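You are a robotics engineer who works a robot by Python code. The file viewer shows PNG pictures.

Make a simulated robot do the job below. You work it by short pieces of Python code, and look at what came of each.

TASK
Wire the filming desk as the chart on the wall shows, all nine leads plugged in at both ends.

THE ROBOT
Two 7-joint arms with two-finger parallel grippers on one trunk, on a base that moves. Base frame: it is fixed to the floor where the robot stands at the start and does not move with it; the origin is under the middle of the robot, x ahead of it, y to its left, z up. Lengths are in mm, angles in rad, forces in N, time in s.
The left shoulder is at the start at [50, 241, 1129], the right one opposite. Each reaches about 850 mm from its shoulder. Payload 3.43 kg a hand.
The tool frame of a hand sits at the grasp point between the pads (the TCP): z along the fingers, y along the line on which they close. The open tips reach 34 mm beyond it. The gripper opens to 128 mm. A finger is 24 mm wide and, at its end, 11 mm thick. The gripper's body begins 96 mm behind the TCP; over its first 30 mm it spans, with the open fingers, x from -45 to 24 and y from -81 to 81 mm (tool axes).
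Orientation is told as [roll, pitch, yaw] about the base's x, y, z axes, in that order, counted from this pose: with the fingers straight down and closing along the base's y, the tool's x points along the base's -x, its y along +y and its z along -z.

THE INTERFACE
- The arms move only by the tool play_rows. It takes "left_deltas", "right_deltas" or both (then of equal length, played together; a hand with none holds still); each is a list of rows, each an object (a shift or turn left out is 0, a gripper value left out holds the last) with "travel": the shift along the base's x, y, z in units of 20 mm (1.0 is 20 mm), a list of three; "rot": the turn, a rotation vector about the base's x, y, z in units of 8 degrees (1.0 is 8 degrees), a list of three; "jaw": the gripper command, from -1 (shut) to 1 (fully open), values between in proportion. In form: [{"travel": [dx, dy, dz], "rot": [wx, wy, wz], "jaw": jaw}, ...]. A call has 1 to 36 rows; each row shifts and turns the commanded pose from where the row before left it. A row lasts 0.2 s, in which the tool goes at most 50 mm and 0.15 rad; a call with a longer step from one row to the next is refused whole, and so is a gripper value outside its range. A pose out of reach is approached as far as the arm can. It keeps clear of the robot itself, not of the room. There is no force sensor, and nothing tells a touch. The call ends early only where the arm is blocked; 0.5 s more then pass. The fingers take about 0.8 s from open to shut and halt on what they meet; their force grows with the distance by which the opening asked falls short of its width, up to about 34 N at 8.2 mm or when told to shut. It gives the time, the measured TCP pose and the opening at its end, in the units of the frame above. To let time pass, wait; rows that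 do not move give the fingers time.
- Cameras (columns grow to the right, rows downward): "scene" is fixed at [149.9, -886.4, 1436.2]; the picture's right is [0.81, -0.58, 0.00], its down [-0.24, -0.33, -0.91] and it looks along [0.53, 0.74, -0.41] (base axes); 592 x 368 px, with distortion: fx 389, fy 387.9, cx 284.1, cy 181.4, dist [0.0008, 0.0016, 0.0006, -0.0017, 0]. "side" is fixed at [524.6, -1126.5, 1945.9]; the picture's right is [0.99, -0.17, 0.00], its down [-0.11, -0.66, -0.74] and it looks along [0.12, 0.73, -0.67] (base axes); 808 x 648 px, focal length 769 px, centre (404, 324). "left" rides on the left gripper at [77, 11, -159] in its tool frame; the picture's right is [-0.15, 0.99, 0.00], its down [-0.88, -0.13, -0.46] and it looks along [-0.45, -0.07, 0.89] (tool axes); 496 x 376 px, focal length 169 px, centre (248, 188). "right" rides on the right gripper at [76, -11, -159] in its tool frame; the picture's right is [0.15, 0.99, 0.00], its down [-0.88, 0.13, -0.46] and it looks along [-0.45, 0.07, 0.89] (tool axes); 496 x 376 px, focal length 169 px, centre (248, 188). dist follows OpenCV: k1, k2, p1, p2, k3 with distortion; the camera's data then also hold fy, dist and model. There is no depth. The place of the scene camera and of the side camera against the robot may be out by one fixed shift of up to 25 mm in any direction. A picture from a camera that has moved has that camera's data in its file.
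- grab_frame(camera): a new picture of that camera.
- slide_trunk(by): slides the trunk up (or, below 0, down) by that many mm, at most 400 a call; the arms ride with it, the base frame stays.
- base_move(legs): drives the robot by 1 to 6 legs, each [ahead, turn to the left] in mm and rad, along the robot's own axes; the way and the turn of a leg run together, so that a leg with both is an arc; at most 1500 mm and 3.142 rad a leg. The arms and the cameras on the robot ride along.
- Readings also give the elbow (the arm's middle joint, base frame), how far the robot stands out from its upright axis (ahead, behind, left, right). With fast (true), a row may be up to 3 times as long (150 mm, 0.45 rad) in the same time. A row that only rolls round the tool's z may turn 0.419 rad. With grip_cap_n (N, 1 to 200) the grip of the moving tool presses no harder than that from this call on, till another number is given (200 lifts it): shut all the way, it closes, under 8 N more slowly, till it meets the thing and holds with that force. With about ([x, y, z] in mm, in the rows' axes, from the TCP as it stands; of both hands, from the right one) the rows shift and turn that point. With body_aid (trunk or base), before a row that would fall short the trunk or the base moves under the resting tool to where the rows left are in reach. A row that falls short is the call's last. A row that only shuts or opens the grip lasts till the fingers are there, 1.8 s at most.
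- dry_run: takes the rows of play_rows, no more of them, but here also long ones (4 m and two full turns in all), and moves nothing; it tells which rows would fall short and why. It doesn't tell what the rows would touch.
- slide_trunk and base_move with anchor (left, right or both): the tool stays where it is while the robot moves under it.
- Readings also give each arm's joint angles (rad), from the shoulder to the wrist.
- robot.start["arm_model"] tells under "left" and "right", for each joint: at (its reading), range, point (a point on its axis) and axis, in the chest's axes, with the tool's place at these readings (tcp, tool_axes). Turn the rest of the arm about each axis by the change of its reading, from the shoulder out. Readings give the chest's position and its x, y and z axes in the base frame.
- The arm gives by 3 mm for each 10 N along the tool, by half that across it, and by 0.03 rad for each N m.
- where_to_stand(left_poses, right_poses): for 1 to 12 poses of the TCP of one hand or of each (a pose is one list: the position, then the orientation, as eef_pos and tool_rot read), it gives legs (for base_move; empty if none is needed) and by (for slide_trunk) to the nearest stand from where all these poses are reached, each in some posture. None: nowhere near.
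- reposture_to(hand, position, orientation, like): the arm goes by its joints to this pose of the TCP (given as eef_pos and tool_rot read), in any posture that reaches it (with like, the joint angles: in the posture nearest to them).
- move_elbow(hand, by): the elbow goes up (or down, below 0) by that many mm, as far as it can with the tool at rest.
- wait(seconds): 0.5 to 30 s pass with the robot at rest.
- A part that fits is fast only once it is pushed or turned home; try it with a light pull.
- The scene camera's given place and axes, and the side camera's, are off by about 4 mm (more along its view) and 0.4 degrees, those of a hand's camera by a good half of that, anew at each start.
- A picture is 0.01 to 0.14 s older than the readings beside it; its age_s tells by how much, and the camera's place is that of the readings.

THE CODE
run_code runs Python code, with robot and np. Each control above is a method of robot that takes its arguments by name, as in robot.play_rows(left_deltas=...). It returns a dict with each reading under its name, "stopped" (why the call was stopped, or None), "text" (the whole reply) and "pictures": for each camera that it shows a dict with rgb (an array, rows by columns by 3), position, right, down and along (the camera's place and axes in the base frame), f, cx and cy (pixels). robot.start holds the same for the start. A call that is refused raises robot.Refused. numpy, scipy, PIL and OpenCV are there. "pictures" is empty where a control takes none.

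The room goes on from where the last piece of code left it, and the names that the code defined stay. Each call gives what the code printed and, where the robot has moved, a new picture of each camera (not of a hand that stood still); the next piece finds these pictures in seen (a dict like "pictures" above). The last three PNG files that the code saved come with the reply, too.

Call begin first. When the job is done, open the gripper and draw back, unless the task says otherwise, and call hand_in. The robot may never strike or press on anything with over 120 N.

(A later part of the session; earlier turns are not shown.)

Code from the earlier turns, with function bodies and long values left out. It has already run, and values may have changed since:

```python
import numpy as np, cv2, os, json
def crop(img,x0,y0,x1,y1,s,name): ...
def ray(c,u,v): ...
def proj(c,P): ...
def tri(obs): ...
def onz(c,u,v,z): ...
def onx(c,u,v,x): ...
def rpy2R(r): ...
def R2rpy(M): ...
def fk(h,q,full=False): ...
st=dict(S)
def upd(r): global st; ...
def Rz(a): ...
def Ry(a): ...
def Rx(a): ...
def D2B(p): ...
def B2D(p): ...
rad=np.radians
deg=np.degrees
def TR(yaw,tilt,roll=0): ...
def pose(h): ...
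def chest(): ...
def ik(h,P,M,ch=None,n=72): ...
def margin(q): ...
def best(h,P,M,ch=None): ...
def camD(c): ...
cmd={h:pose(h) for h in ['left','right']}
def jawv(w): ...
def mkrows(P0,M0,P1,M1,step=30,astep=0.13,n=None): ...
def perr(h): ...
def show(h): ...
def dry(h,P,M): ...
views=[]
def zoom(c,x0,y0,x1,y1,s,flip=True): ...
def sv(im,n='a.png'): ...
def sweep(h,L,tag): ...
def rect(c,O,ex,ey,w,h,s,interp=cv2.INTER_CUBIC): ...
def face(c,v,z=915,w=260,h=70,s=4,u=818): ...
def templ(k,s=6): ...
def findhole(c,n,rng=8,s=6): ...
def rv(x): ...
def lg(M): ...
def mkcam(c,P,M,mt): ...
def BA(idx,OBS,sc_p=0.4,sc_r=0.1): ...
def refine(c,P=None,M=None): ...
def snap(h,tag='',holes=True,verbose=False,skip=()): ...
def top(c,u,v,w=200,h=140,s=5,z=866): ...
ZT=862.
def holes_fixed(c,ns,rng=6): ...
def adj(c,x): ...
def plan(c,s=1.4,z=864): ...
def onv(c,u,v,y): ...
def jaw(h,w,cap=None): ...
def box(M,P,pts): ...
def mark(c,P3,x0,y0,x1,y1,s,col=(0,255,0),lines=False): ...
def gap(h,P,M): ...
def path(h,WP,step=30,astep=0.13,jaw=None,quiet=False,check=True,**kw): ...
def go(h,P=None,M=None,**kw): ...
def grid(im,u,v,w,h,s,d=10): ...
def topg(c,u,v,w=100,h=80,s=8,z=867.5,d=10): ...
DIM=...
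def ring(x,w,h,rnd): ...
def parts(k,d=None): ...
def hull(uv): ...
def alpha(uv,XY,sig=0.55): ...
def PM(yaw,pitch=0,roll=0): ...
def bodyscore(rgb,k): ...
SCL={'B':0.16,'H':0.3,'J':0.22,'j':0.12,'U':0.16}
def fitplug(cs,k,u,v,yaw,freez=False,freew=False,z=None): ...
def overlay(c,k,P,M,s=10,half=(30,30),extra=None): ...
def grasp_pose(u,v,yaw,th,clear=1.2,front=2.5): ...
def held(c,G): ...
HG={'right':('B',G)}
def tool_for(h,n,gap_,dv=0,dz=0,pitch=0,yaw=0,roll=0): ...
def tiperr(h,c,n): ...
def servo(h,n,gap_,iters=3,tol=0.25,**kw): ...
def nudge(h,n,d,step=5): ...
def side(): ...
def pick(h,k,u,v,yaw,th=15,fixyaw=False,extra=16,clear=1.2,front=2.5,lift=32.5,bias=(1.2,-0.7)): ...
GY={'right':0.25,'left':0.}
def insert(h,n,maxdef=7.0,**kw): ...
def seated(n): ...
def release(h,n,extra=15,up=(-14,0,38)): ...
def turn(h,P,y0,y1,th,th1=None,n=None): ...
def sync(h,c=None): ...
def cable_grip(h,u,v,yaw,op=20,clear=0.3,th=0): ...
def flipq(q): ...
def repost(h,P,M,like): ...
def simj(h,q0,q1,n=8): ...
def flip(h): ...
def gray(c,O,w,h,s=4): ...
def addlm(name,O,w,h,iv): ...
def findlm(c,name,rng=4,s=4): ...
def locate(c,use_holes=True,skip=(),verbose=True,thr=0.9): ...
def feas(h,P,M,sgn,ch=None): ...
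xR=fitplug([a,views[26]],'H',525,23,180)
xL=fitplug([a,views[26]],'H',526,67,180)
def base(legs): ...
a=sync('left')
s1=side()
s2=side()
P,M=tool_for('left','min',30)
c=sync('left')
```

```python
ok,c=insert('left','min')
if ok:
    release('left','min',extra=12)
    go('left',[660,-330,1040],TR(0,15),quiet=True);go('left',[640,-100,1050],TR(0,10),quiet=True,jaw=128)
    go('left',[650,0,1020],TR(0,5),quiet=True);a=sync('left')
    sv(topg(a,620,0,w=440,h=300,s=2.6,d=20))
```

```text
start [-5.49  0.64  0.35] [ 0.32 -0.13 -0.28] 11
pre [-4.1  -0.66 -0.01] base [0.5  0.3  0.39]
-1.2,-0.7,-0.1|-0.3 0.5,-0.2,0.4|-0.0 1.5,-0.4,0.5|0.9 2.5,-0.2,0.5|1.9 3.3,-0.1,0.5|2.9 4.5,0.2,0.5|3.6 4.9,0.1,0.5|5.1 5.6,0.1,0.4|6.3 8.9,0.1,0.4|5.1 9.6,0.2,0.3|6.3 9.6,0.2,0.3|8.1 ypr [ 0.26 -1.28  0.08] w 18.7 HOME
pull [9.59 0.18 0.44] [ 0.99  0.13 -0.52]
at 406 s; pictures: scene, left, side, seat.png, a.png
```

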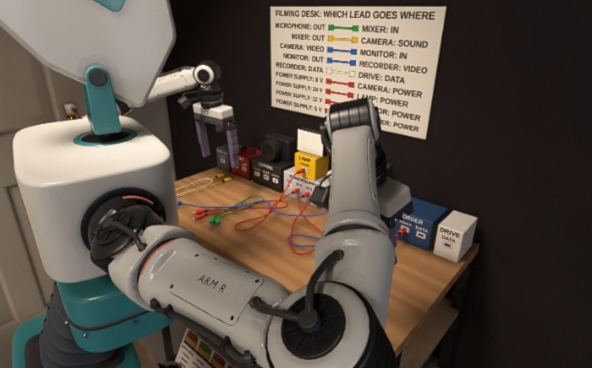

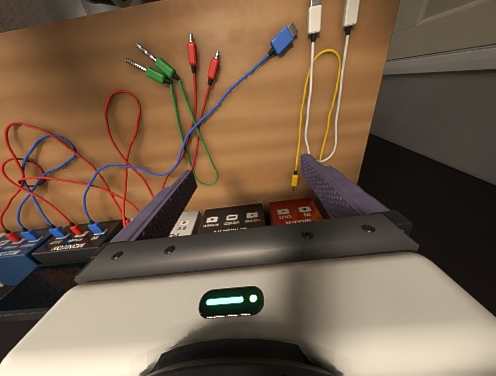

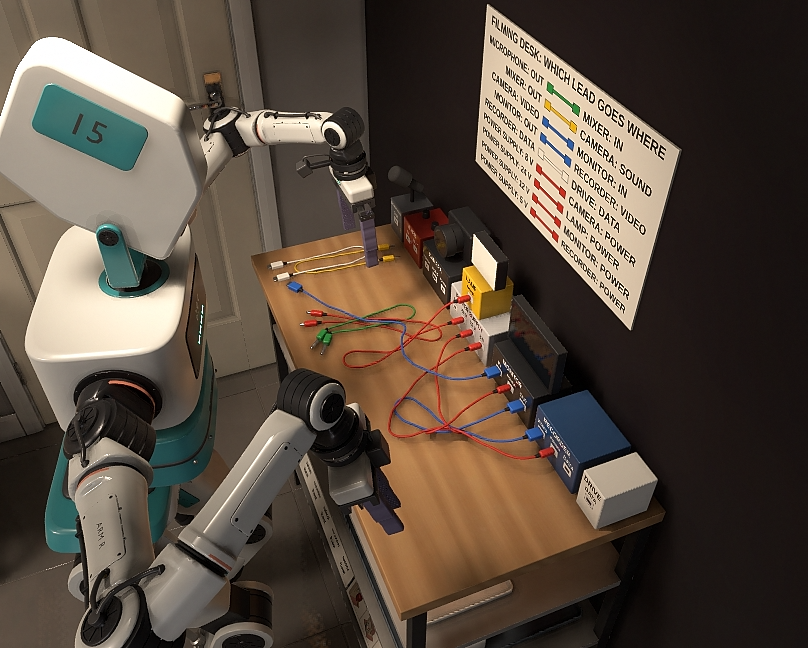

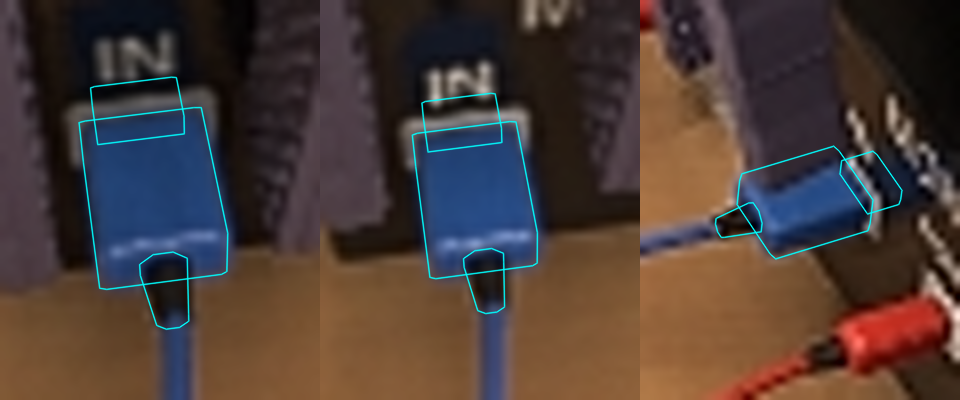

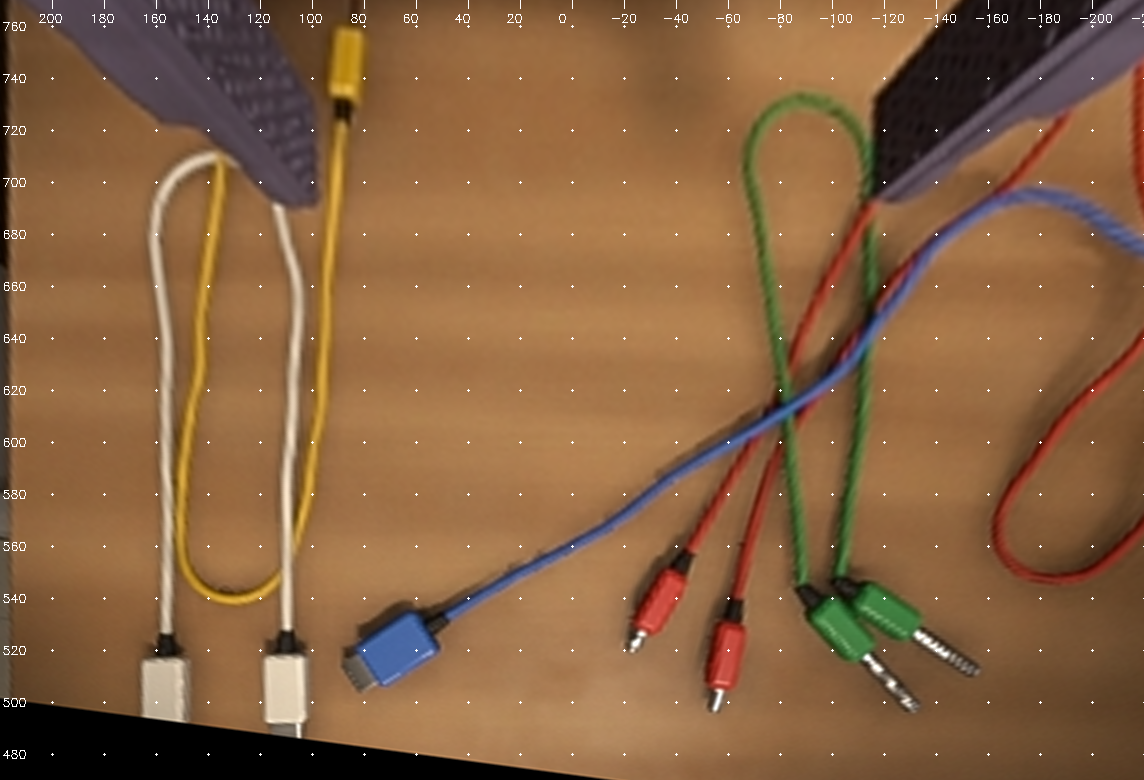

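```python
x=fitplug(a,'H',520,68,120);print(x)
flip('left')
path('left',turn('left',[525,60,985],0,x[2],20),jaw=50)
e=pick('left','H',x[0],x[1],x[2],th=20,extra=13,clear=0.0,bias=(0.6,-1.0))
P,M=tool_for('left','cvideo',30)
go('left',[545,60,980],None,step=15,quiet=True)
path('left',turn('left',[680,-10,990],x[2],0,20)+[(P+[-5,0,25],M),(P,M)],step=20,astep=0.12)
c=sync('left');print(c['nh']);sv(np.hstack([overlay(c,'H',*held(c,HG['left'][1]),s=8,half=(25,30)),overlay(side(),'H',*held(c,HG['left'][1]),s=8,half=(30,30))]))
```

```text
[520.95  67.01 123.12 867.    19.2 ]
left P [ 559.42   64.5  1060.3 ] err [-0.58  0.5   0.3 ] [-0.05  0.29 -0.08] w 127.8 q [ 1.66  1.6  -0.99  2.33 -1.4   1.86 -2.16] m 0.15
left P [525.42  59.78 983.8 ] err [ 0.42 -0.22 -1.2 ] [0.2  0.   0.09] w 49.6 q [ 2.16  1.29 -1.94  2.18 -1.28  1.99  0.15] m 0.02
fit [523.38  67.55 123.23] guess 520.9525004799432 67.00867231939701 123.11882662949306
at grasp err [-0.85  0.46 -0.55]
width 18.9
G [-0.57 -0.35 33.67]
left P [731.74 -52.55 930.3 ] err [-2.24 -0.58 -0.95] [ 0.11 -0.05 -0.1 ] w 18.9 q [ 1.94  1.02 -1.96  1.88 -1.73  1.29 -2.01] m 0.61
15
at 429 s; pictures: scene, left, side, pick.png, a.png
```

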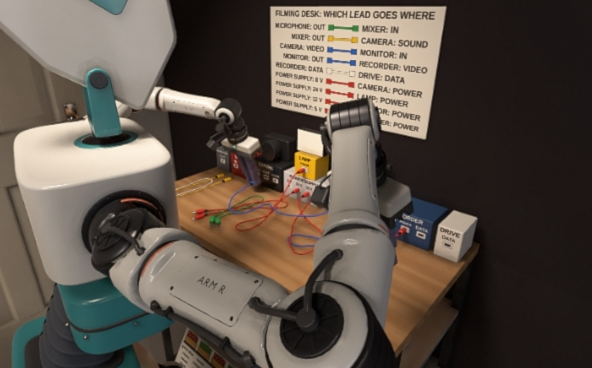

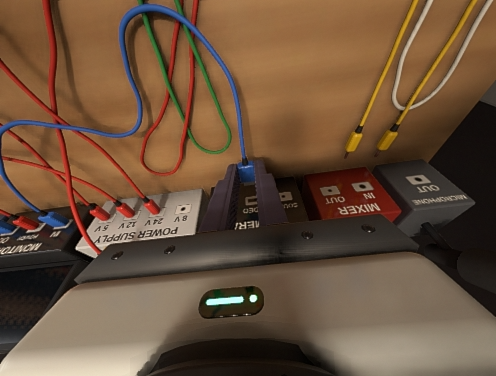

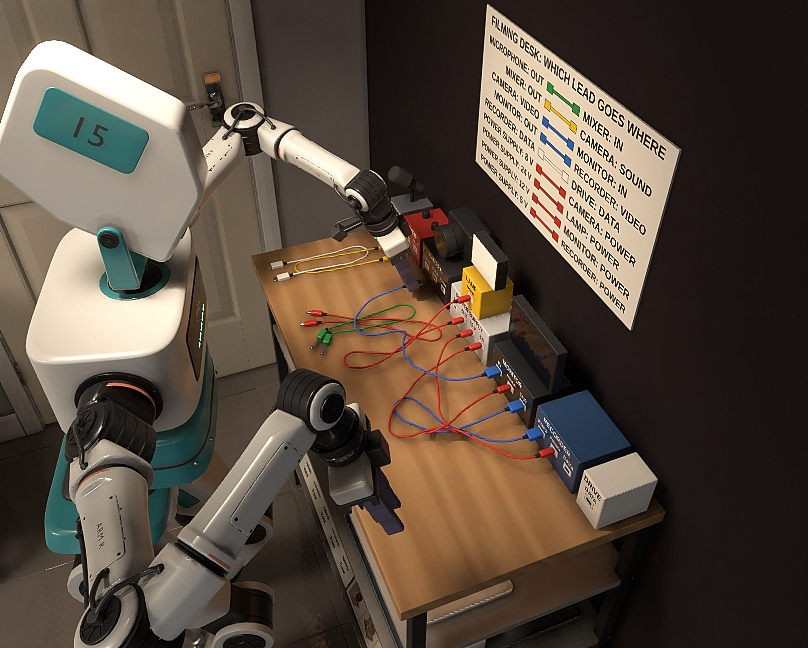

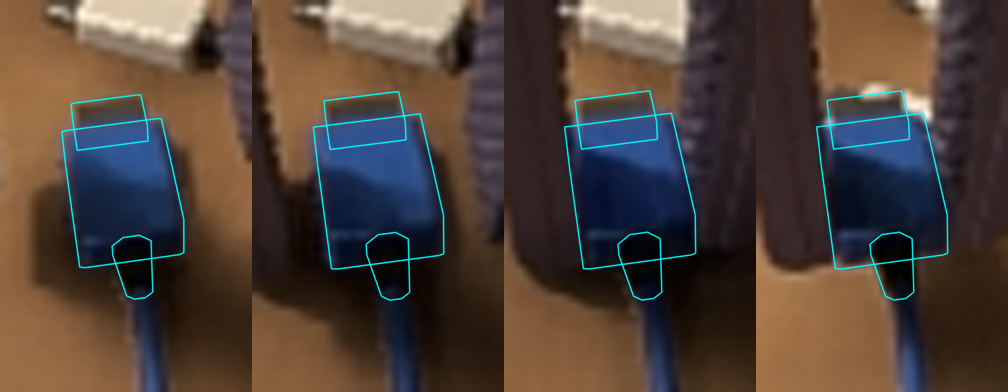

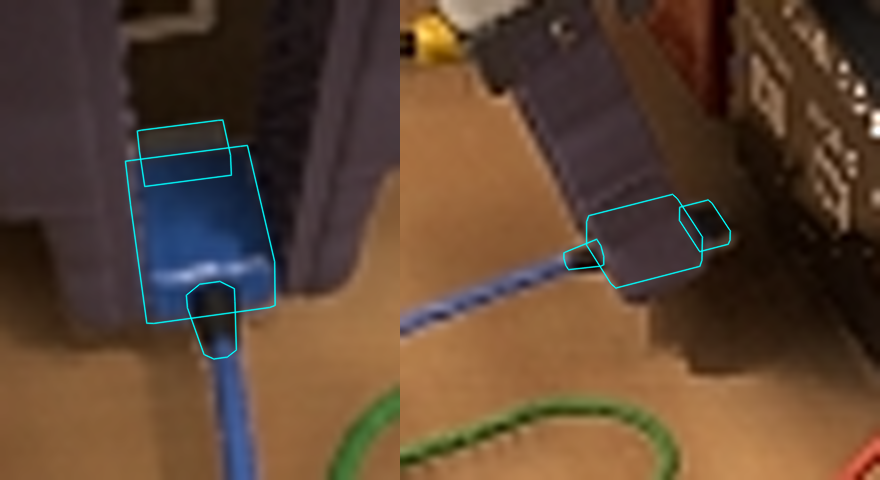

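```python
ok,c=insert('left','cvideo',maxdef=8)
if ok:
    release('left','cvideo',extra=12,up=(-18,0,36))
    go('left',[680,-30,1020],TR(0,15),quiet=True,jaw=128)
    go('left',[660,40,1020],TR(0,10),quiet=True);a=sync('left')
    sv(topg(a,620,0,w=440,h=300,s=2.6,d=20))
```

```text
start [-5.86  1.19  0.05] [ 0.33 -0.07  0.01] 15
pre [-3.75 -0.06  0.14] base [0.29 0.95 0.15]
-1.9,0.2,1.1|0.5 -0.4,-0.1,1.1|1.1 0.4,0.1,1.1|2.2 1.7,-0.1,1.1|2.8 2.4,-0.0,1.1|3.9 3.1,-0.0,1.1|5.1 5.7,-0.2,1.1|4.5 7.2,-0.2,1.1|5.0 7.2,-0.2,1.1|6.9 ypr [ 0.26 -1.03  0.14] w 18.9 HOME
pull [ 7.21 -0.18  1.16] [ 1.13 -0.01 -0.49]
at 440 s; pictures: scene, left, side, seat.png, a.png
```

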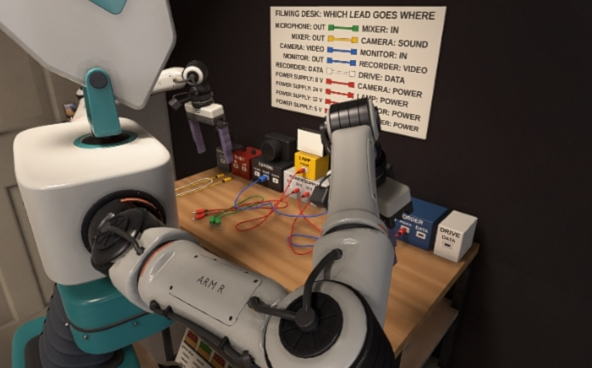

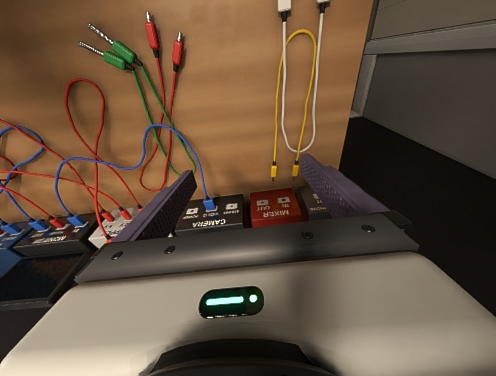

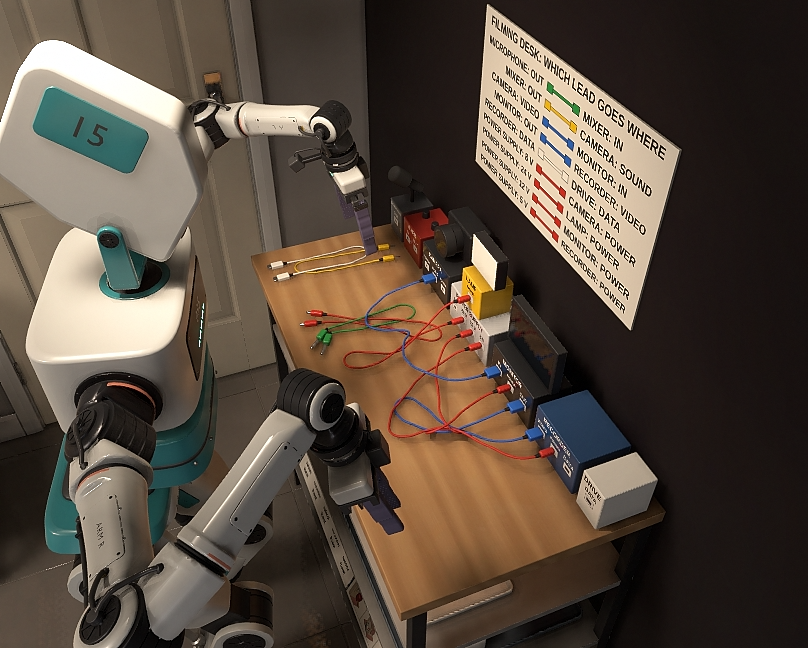

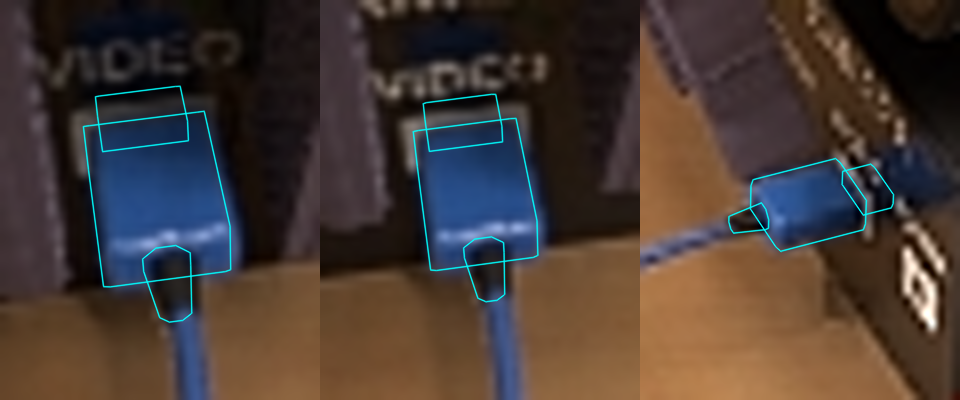

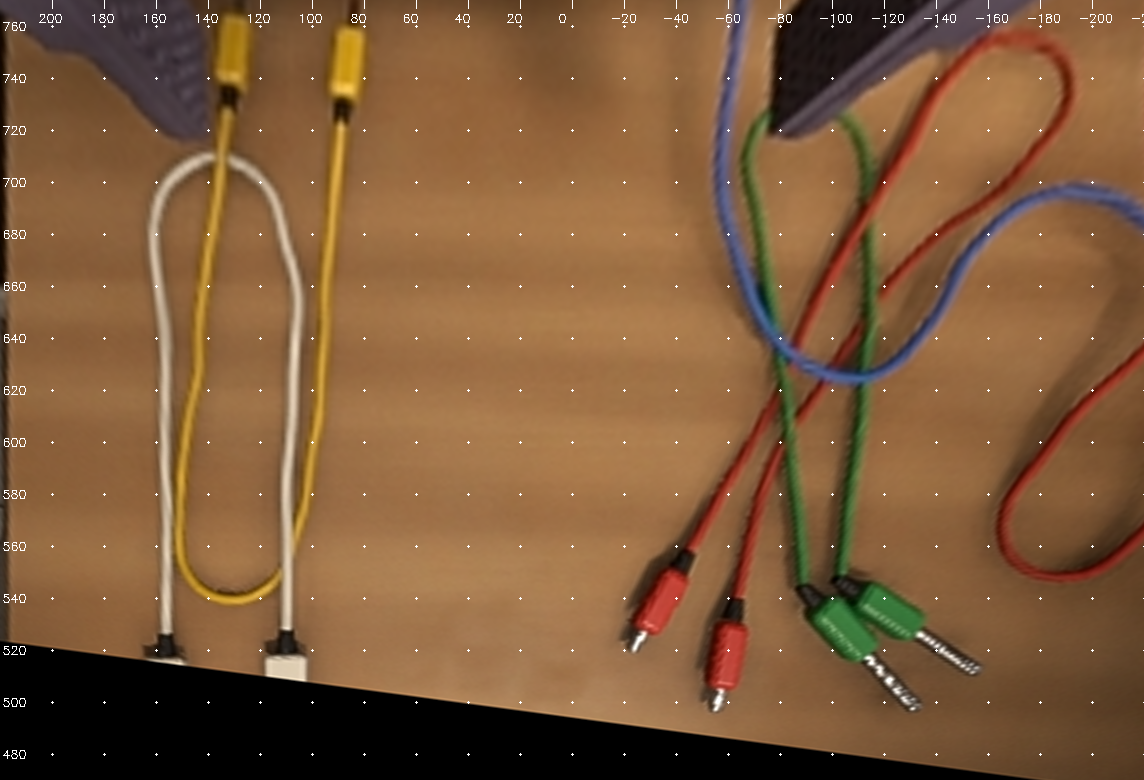

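```python
_bs=bodyscore
def bodyscore(rgb,k):
    if k=='j':
        f=rgb.astype(float)+2;return (f[...,1]-0.5*f[...,0]-f[...,2])/(f[...,0]+15)
    return _bs(rgb,k)
SCL['j']=0.15
yL=fitplug([views[13],views[14],a],'j',750,131,-5,freew=True);yR=fitplug([views[13],views[14],a],'j',745,86,-5,freew=True);print(yL,yR)
wR=fitplug([views[25],views[26]],'U',505,110,180);wL=fitplug([views[25],views[26]],'U',504,157,180);print(wR,wL)
DIM['U'][:2]=[15.5,9]
def place_pose(h,u,v,yaw,dz=0.3):
    k,G=HG[h];M=PM(yaw)@G[1].T;return np.array([u,v,ZT-0.8+DIM[k][1]/2+dz])-M@G[0],M
def place(h,u,v,yaw,extra=12,up=45):
    P,M=place_pose(h,u,v,yaw);go(h,P+[0,0,14],M,step=12,quiet=True);c=sync(h)
    go(h,P,M,step=5,quiet=True,check=False);jaw(h,DIM[HG[h][0]][0]+extra);f=snap(h)
    go(h,P+[0,0,up],M,step=12,quiet=True,check=False);return snap(h)
flip('left')
path('left',turn('left',[520,110,985],0,-180,20,12),jaw=50)
e=pick('left','U',wR[0],wR[1],-180,th=12,extra=14,clear=0.0,bias=(0.6,-1.0))
```

```text
[749.14 130.72  -8.85 867.    10.44] [744.05  87.25 -10.17 867.    10.51]
[505.79 110.32 179.81 866.    16.  ] [504.56 157.19 180.01 866.    16.  ]
left P [ 560.98   63.65 1060.3 ] err [ 0.98 -0.35  0.3 ] [ 0.   -0.28  0.  ] w 128.0 q [ 2.1   1.6  -1.43  2.34  1.73 -1.87  0.99] m 0.14
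left P [521.45 109.79 985.7 ] err [ 1.45 -0.21  0.7 ] [ 0.06  0.03 -0.44] w 49.7 q [ 1.89  1.6  -1.56  2.08  1.89 -2.01 -2.33] m -0.00
fit [ 506.32  112.65 -177.15] guess 505.78579909982335 110.31821039942716 -180
at grasp err [ 0.49 -1.61 -0.48]
width 14.7
G [-2.46 -0.35 32.92]
at 459 s; pictures: scene, left, side, pick.png
```

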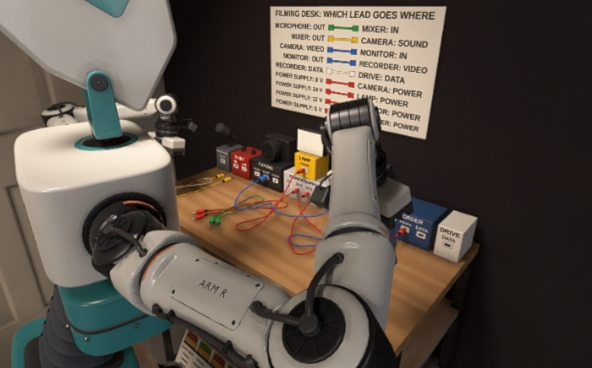

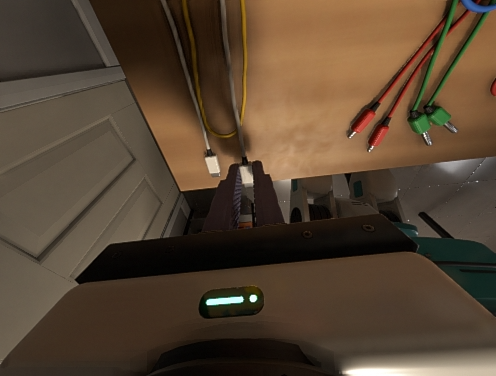

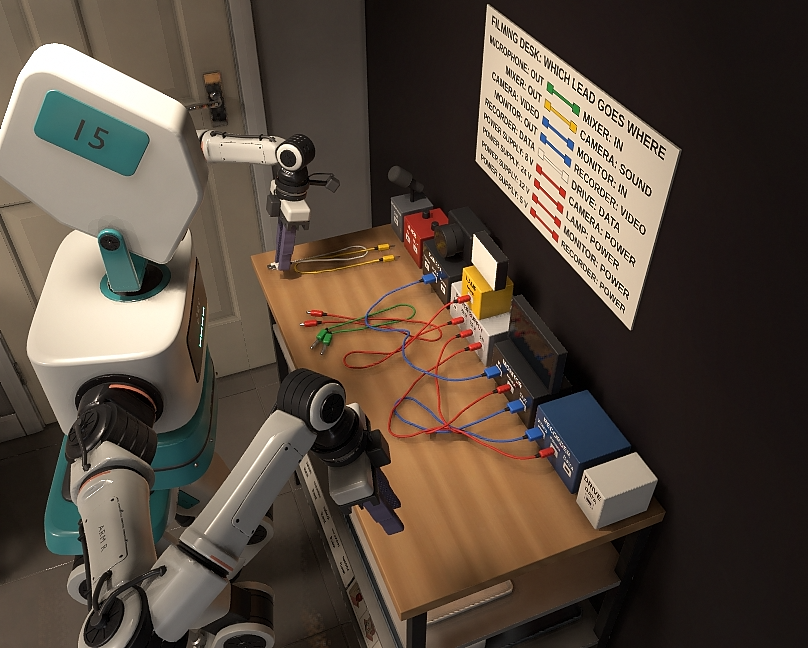

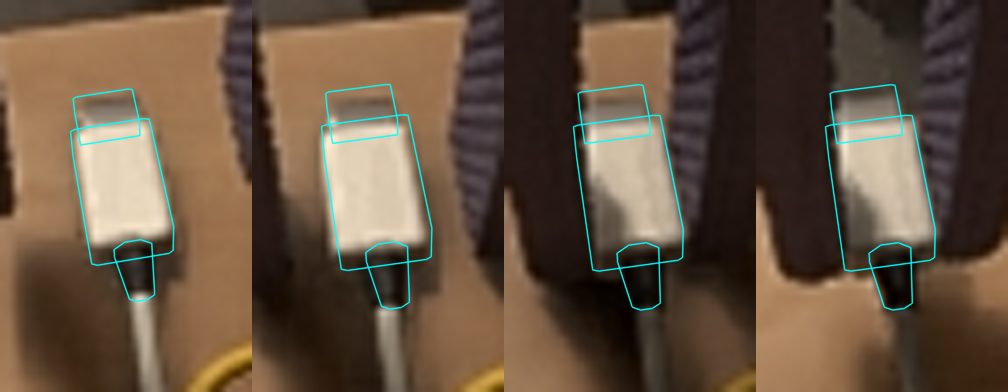

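```python
DIM['U'][0]=15
def via(h,u,v,yaw,dz): 
    P,M=place_pose(h,u,v,yaw);return P+[0,0,dz],M
path('left',[via('left',530,70,-165,50),via('left',575,5,-140,50),via('left',636,-18,-118,35)],step=15)
f=place('left',636,-18,-118)
path('left',turn('left',[660,70,1020],-118,0,12,10),jaw=128,quiet=True);a=sync('left')
sv(topg(a,620,50,w=340,h=320,s=3,d=20))
```

```text
left P [641.97 -10.02 932.7 ] err [ 1.32 -0.03  0.01] [ 0.14 -0.39 -0.14] w 14.7 q [ 1.73  1.24 -1.64  1.82  1.83 -1.55 -1.22] m 0.45
at 470 s; pictures: scene, left, side, a.png
```

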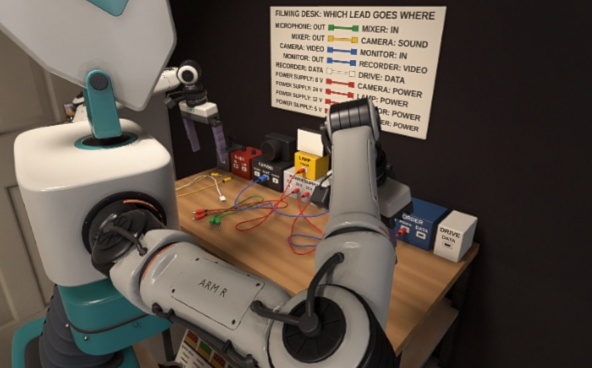

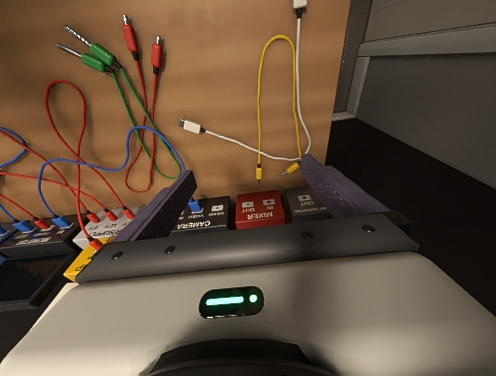

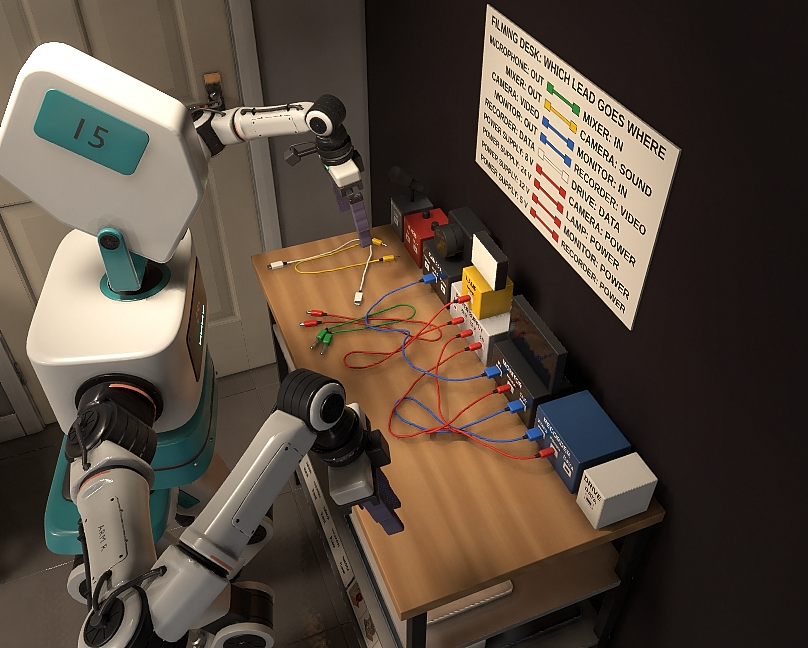

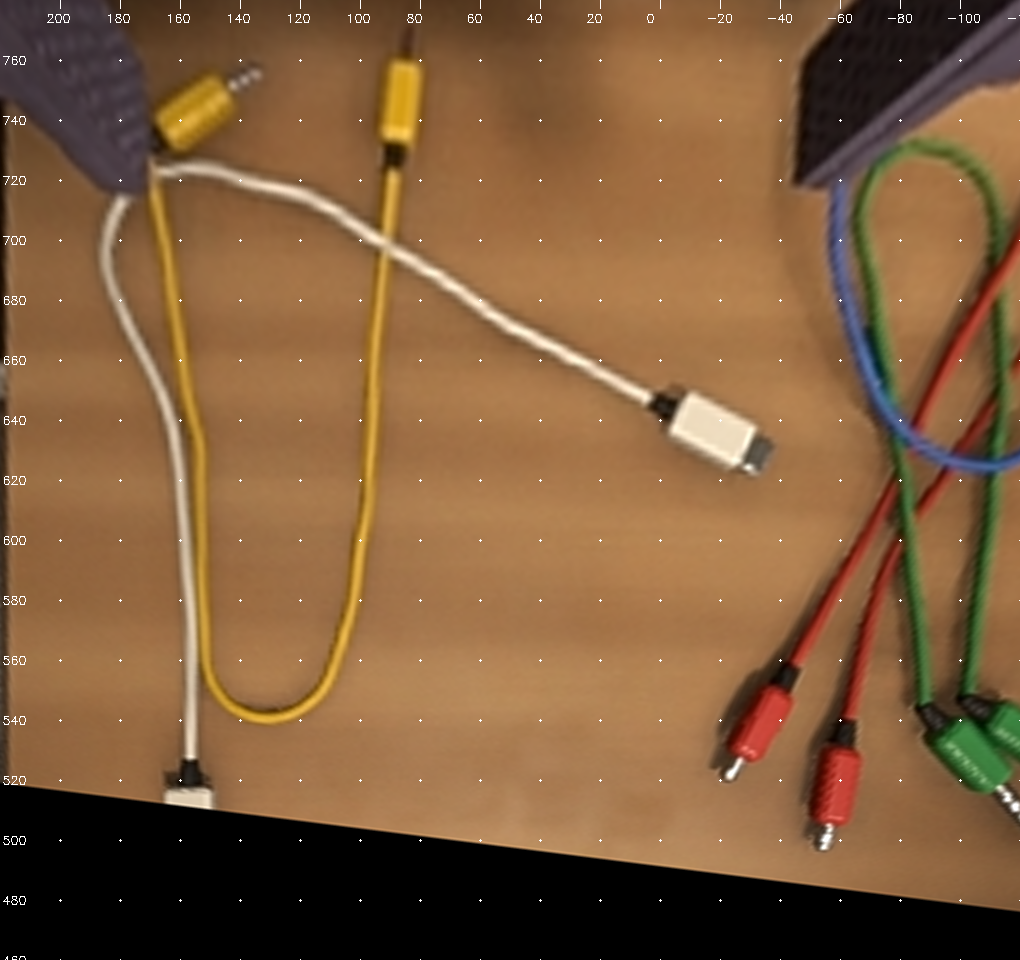

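```python
go('left',[690,163,960],TR(9,0),jaw=11,quiet=True)
b=sync('left');sv(topg(b,700,160,w=90,h=110,s=6,z=864),'b.png')
go('left',[690,162.5,915],TR(9,0),quiet=True);b=sync('left')
sv(zoom(b,200,120,300,220,6))
```

```text
at 472 s; pictures: scene, left, side, b.png, a.png
```

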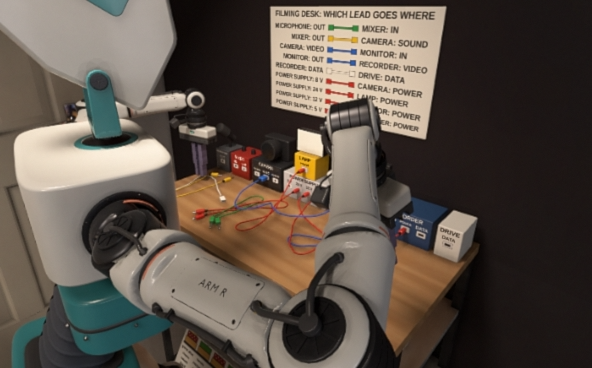

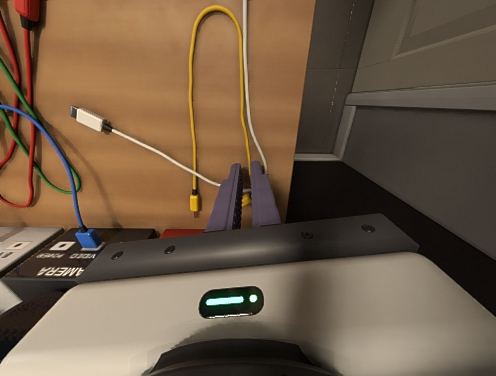

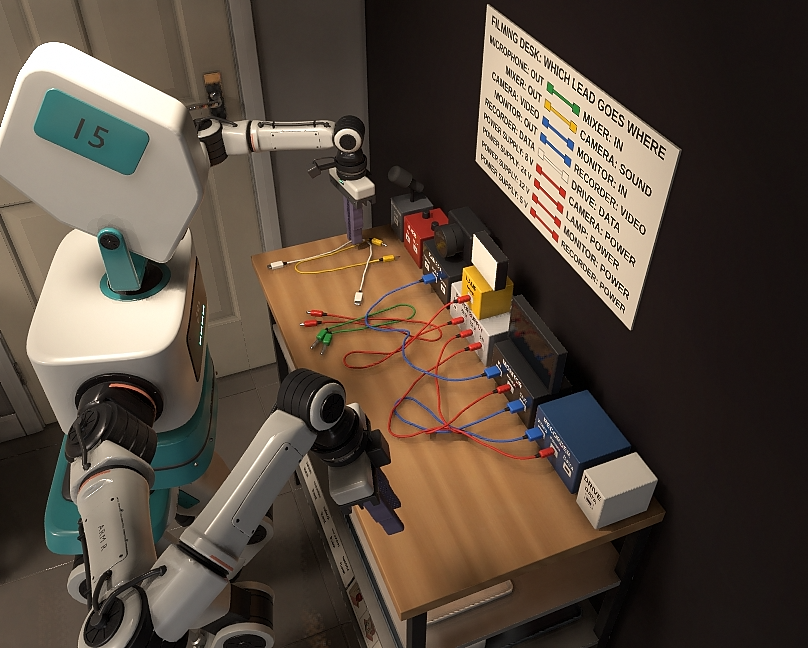

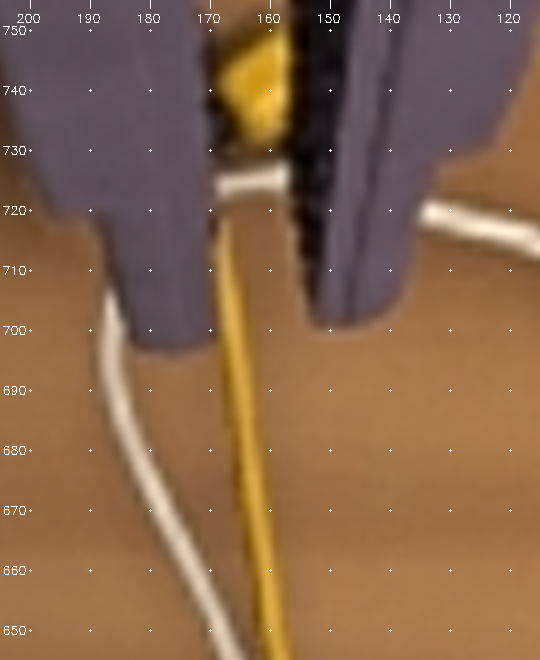

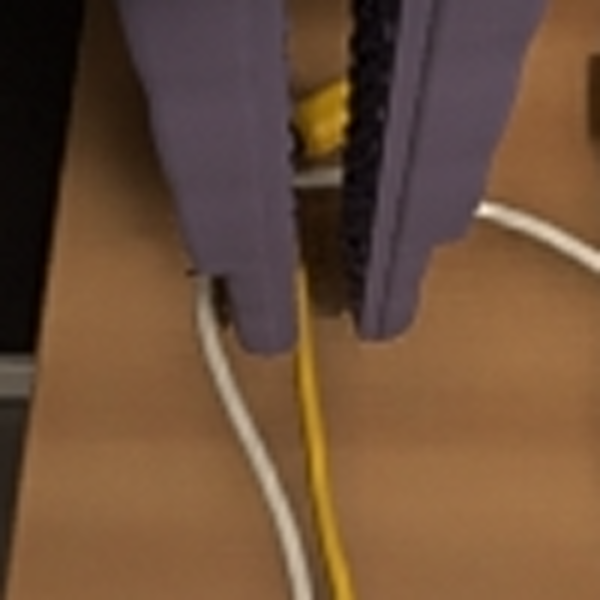

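```python
go('left',[692,164.3,905],TR(8,0),quiet=True,step=6);go('left',[692,164.3,894.8],None,quiet=True,step=5);c=snap('left');print(c['T'][0])
w=jaw('left',0);print(w)
if 1.5<w<4.5:
    path('left',[([685,160,935],TR(0,0)),([650,130,950],TR(-45,0)),([607,85,940],TR(-90,0))],step=10)
    s1=side()
    go('left',[603,80,899],TR(-95,0),step=8);jaw('left',16)
    go('left',cmd['left'][0]+[0,0,50],None,quiet=True,step=15)
    path('left',turn('left',[660,70,1020],-95,0,0,10),jaw=128,quiet=True);a=sync('left')
    sv(topg(a,620,50,w=340,h=320,s=3,d=20))
```

```text
[692.88 164.26 894.77]
2.7
left P [606.5   82.63 939.2 ] err [-0.5  -2.37 -0.8 ] [ 0.17  0.17 -0.24] w 2.7 q [ 1.67  1.48 -1.51  2.01  1.65 -1.71 -0.79] m 0.29
left P [602.95  79.52 898.3 ] err [-0.05 -0.48 -0.7 ] [-0.07 -0.17 -0.17] w 2.7 q [ 1.59  1.5  -1.56  2.05  1.58 -1.59 -0.86] m 0.41
at 487 s; pictures: scene, left, side, a.png
```

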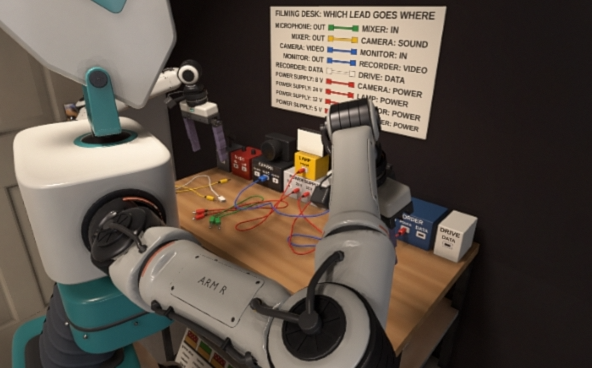

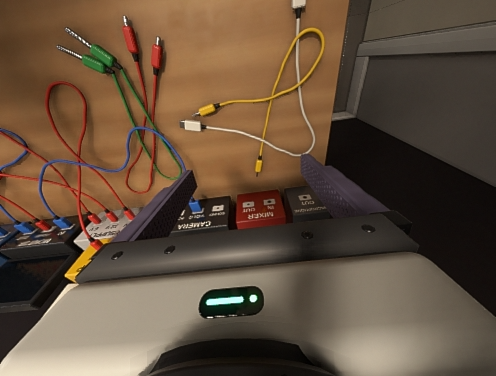

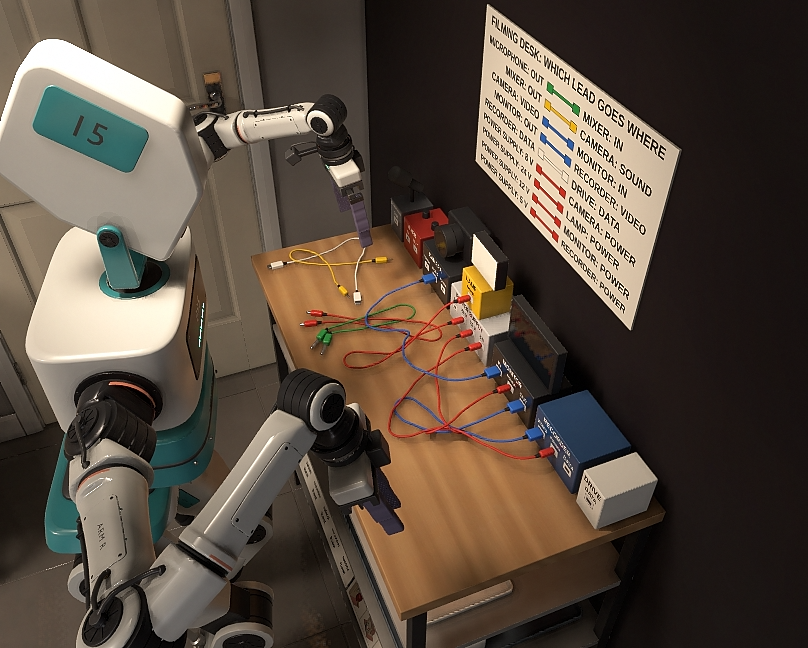

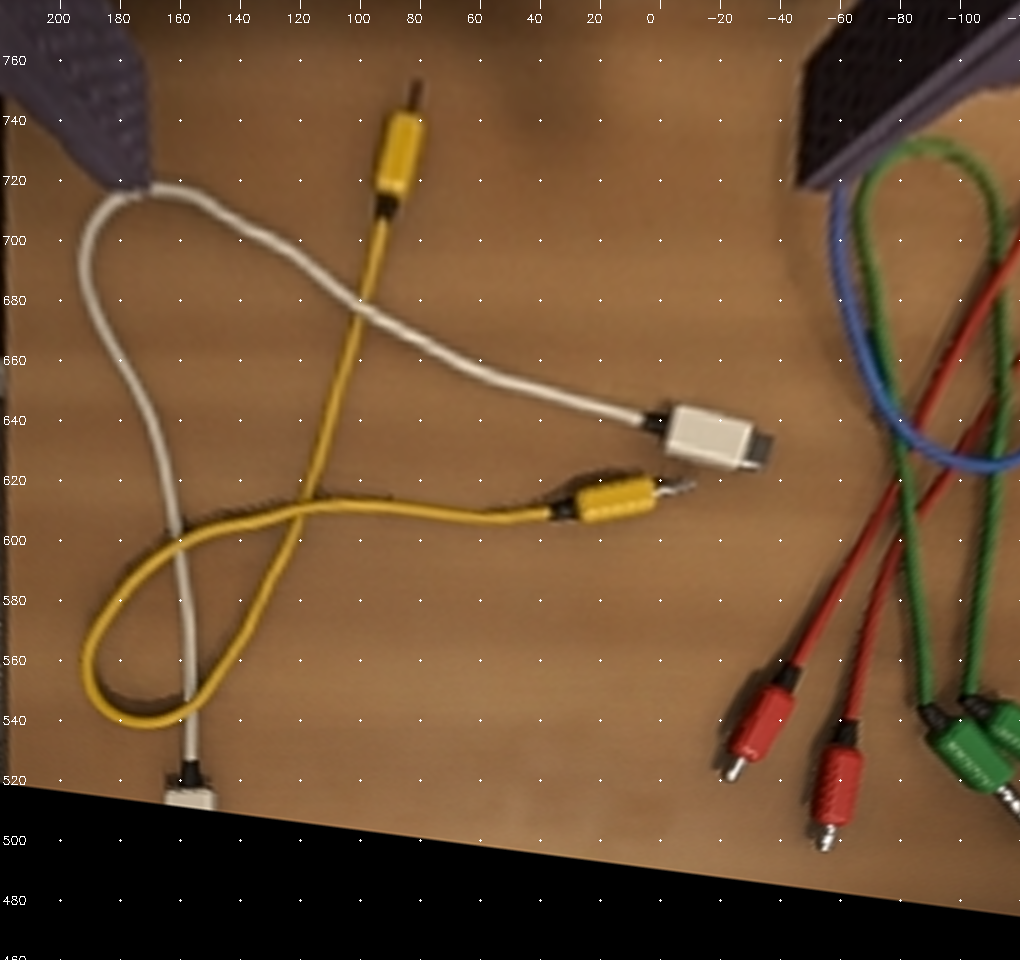

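```python
path('left',turn('left',[609,66,960],0,-95,10,0),jaw=18,quiet=True)
b,c,w=cable_grip('left',609,66,-95,op=18,clear=-1.4)
if 1.5<w<4.5:
    path('left',[([605,62,925],None),([585,-10,945],TR(-100,0)),([565,15,940],TR(-170,0)),([572,28,915],TR(-178,0))],step=10)
    s1=side();sv(plan(s1),'b.png')
```

```text
err [-0.33 -0.41  0.38]
w 3.2
left P [571.56  28.36 915.2 ] err [-0.44  0.36  0.2 ] [ 0.07 -0.28 -0.08] w 3.2 q [ 1.36  1.44 -1.28  2.21  1.59 -1.66 -2.09] m 0.31
at 499 s; pictures: scene, left, side, b.png
```

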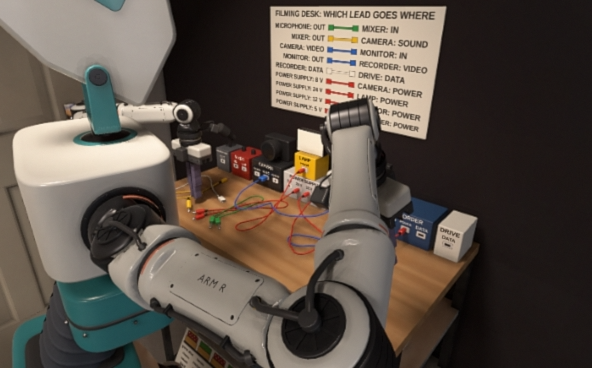

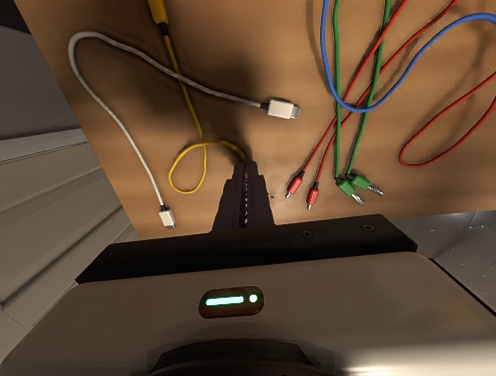

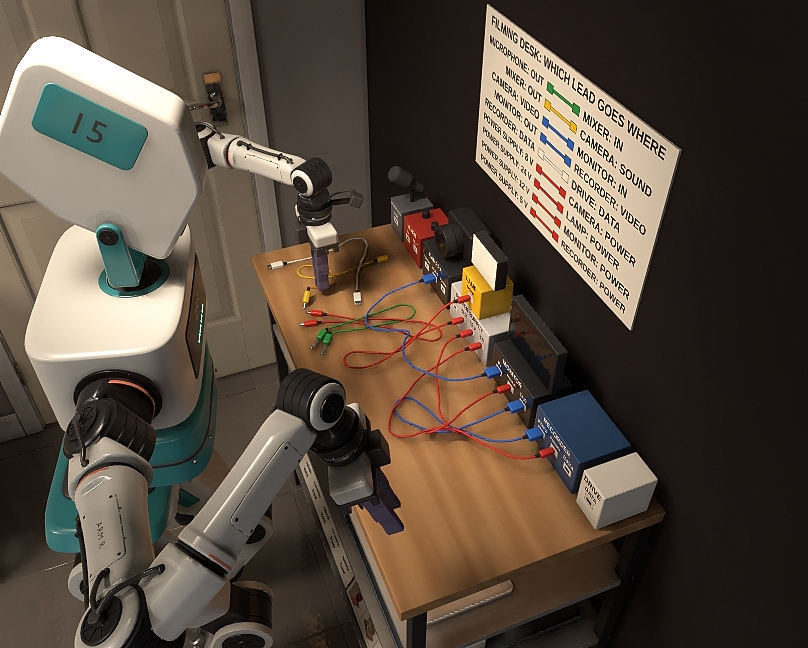

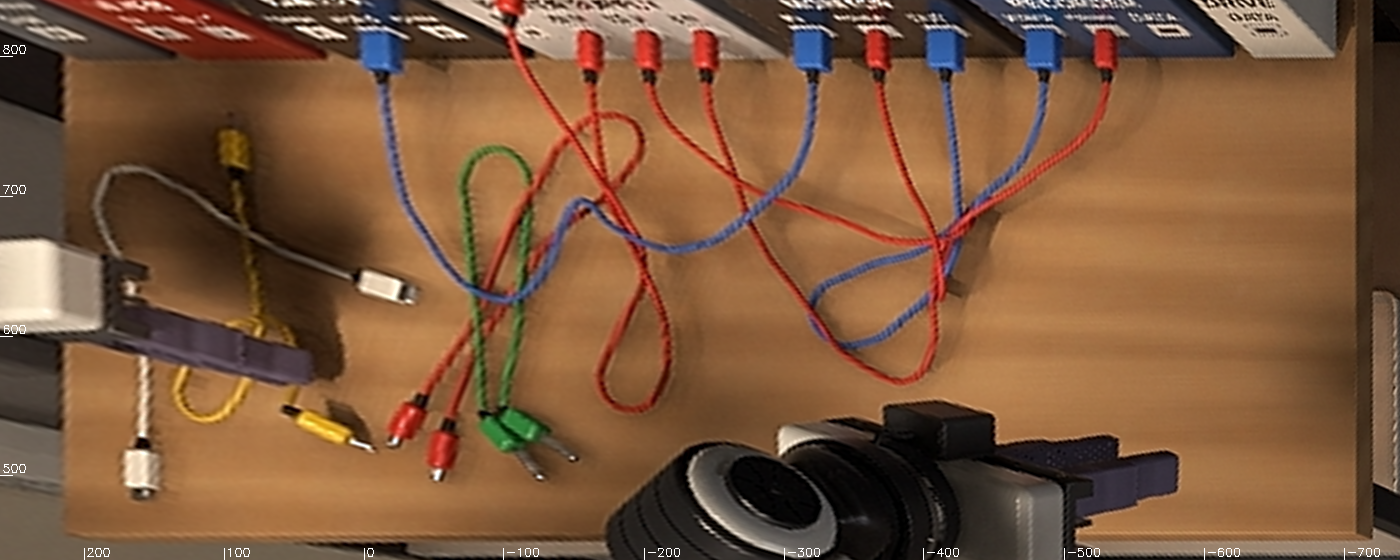

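```python
path('left',[([580,42,912],None),([582,45,898],None)],step=8);jaw('left',16)
go('left',cmd['left'][0]+[0,0,50],None,quiet=True,step=15)
path('left',turn('left',[650,70,1020],-178,0,0,10),jaw=128,quiet=True);a=sync('left')
sv(topg(a,620,50,w=340,h=320,s=3,d=20))
cp,cR=chest()
for v in [-300,-350,-400,-450,-500]: print(v,feas('left',*grasp_pose(505,v,-90,12),-1),feas('right',*grasp_pose(505,v,-90,15),-1),feas('right',*grasp_pose(505,v,-90,15),1))
print(feas('right',*grasp_pose(500,-220,-90,15),1),feas('right',[775,-597,930],TR(0,15),1),feas('right',[775,-664,930],TR(0,15),-1))
```

```text
left P [581.5   46.14 899.6 ] err [-0.5   1.14  1.6 ] [ 0.18 -0.22 -0.02] w 3.2 q [ 1.32  1.47 -1.3   2.16  1.56 -1.6  -2.16] m 0.35
-300 0.42(q7 0.3) 0.17(q7 2.8) 0.36(q7 -0.1)
-350 0.56(q7 0.3) 0.25(q7 2.7) 0.49(q7 -0.2)
-400 0.58(q7 0.3) 0.26(q7 2.7) 0.58(q7 -0.3)
-450 0.42(q7 0.3) 0.28(q7 2.7) 0.56(q7 -0.3)
-500 0.26(q7 0.2) 0.33(q7 2.7) 0.53(q7 -0.4)
0.12(q7 -0.1) 0.01(q7 -3.0) 0.40(q7 -0.3)
at 508 s; pictures: scene, left, side, a.png
```

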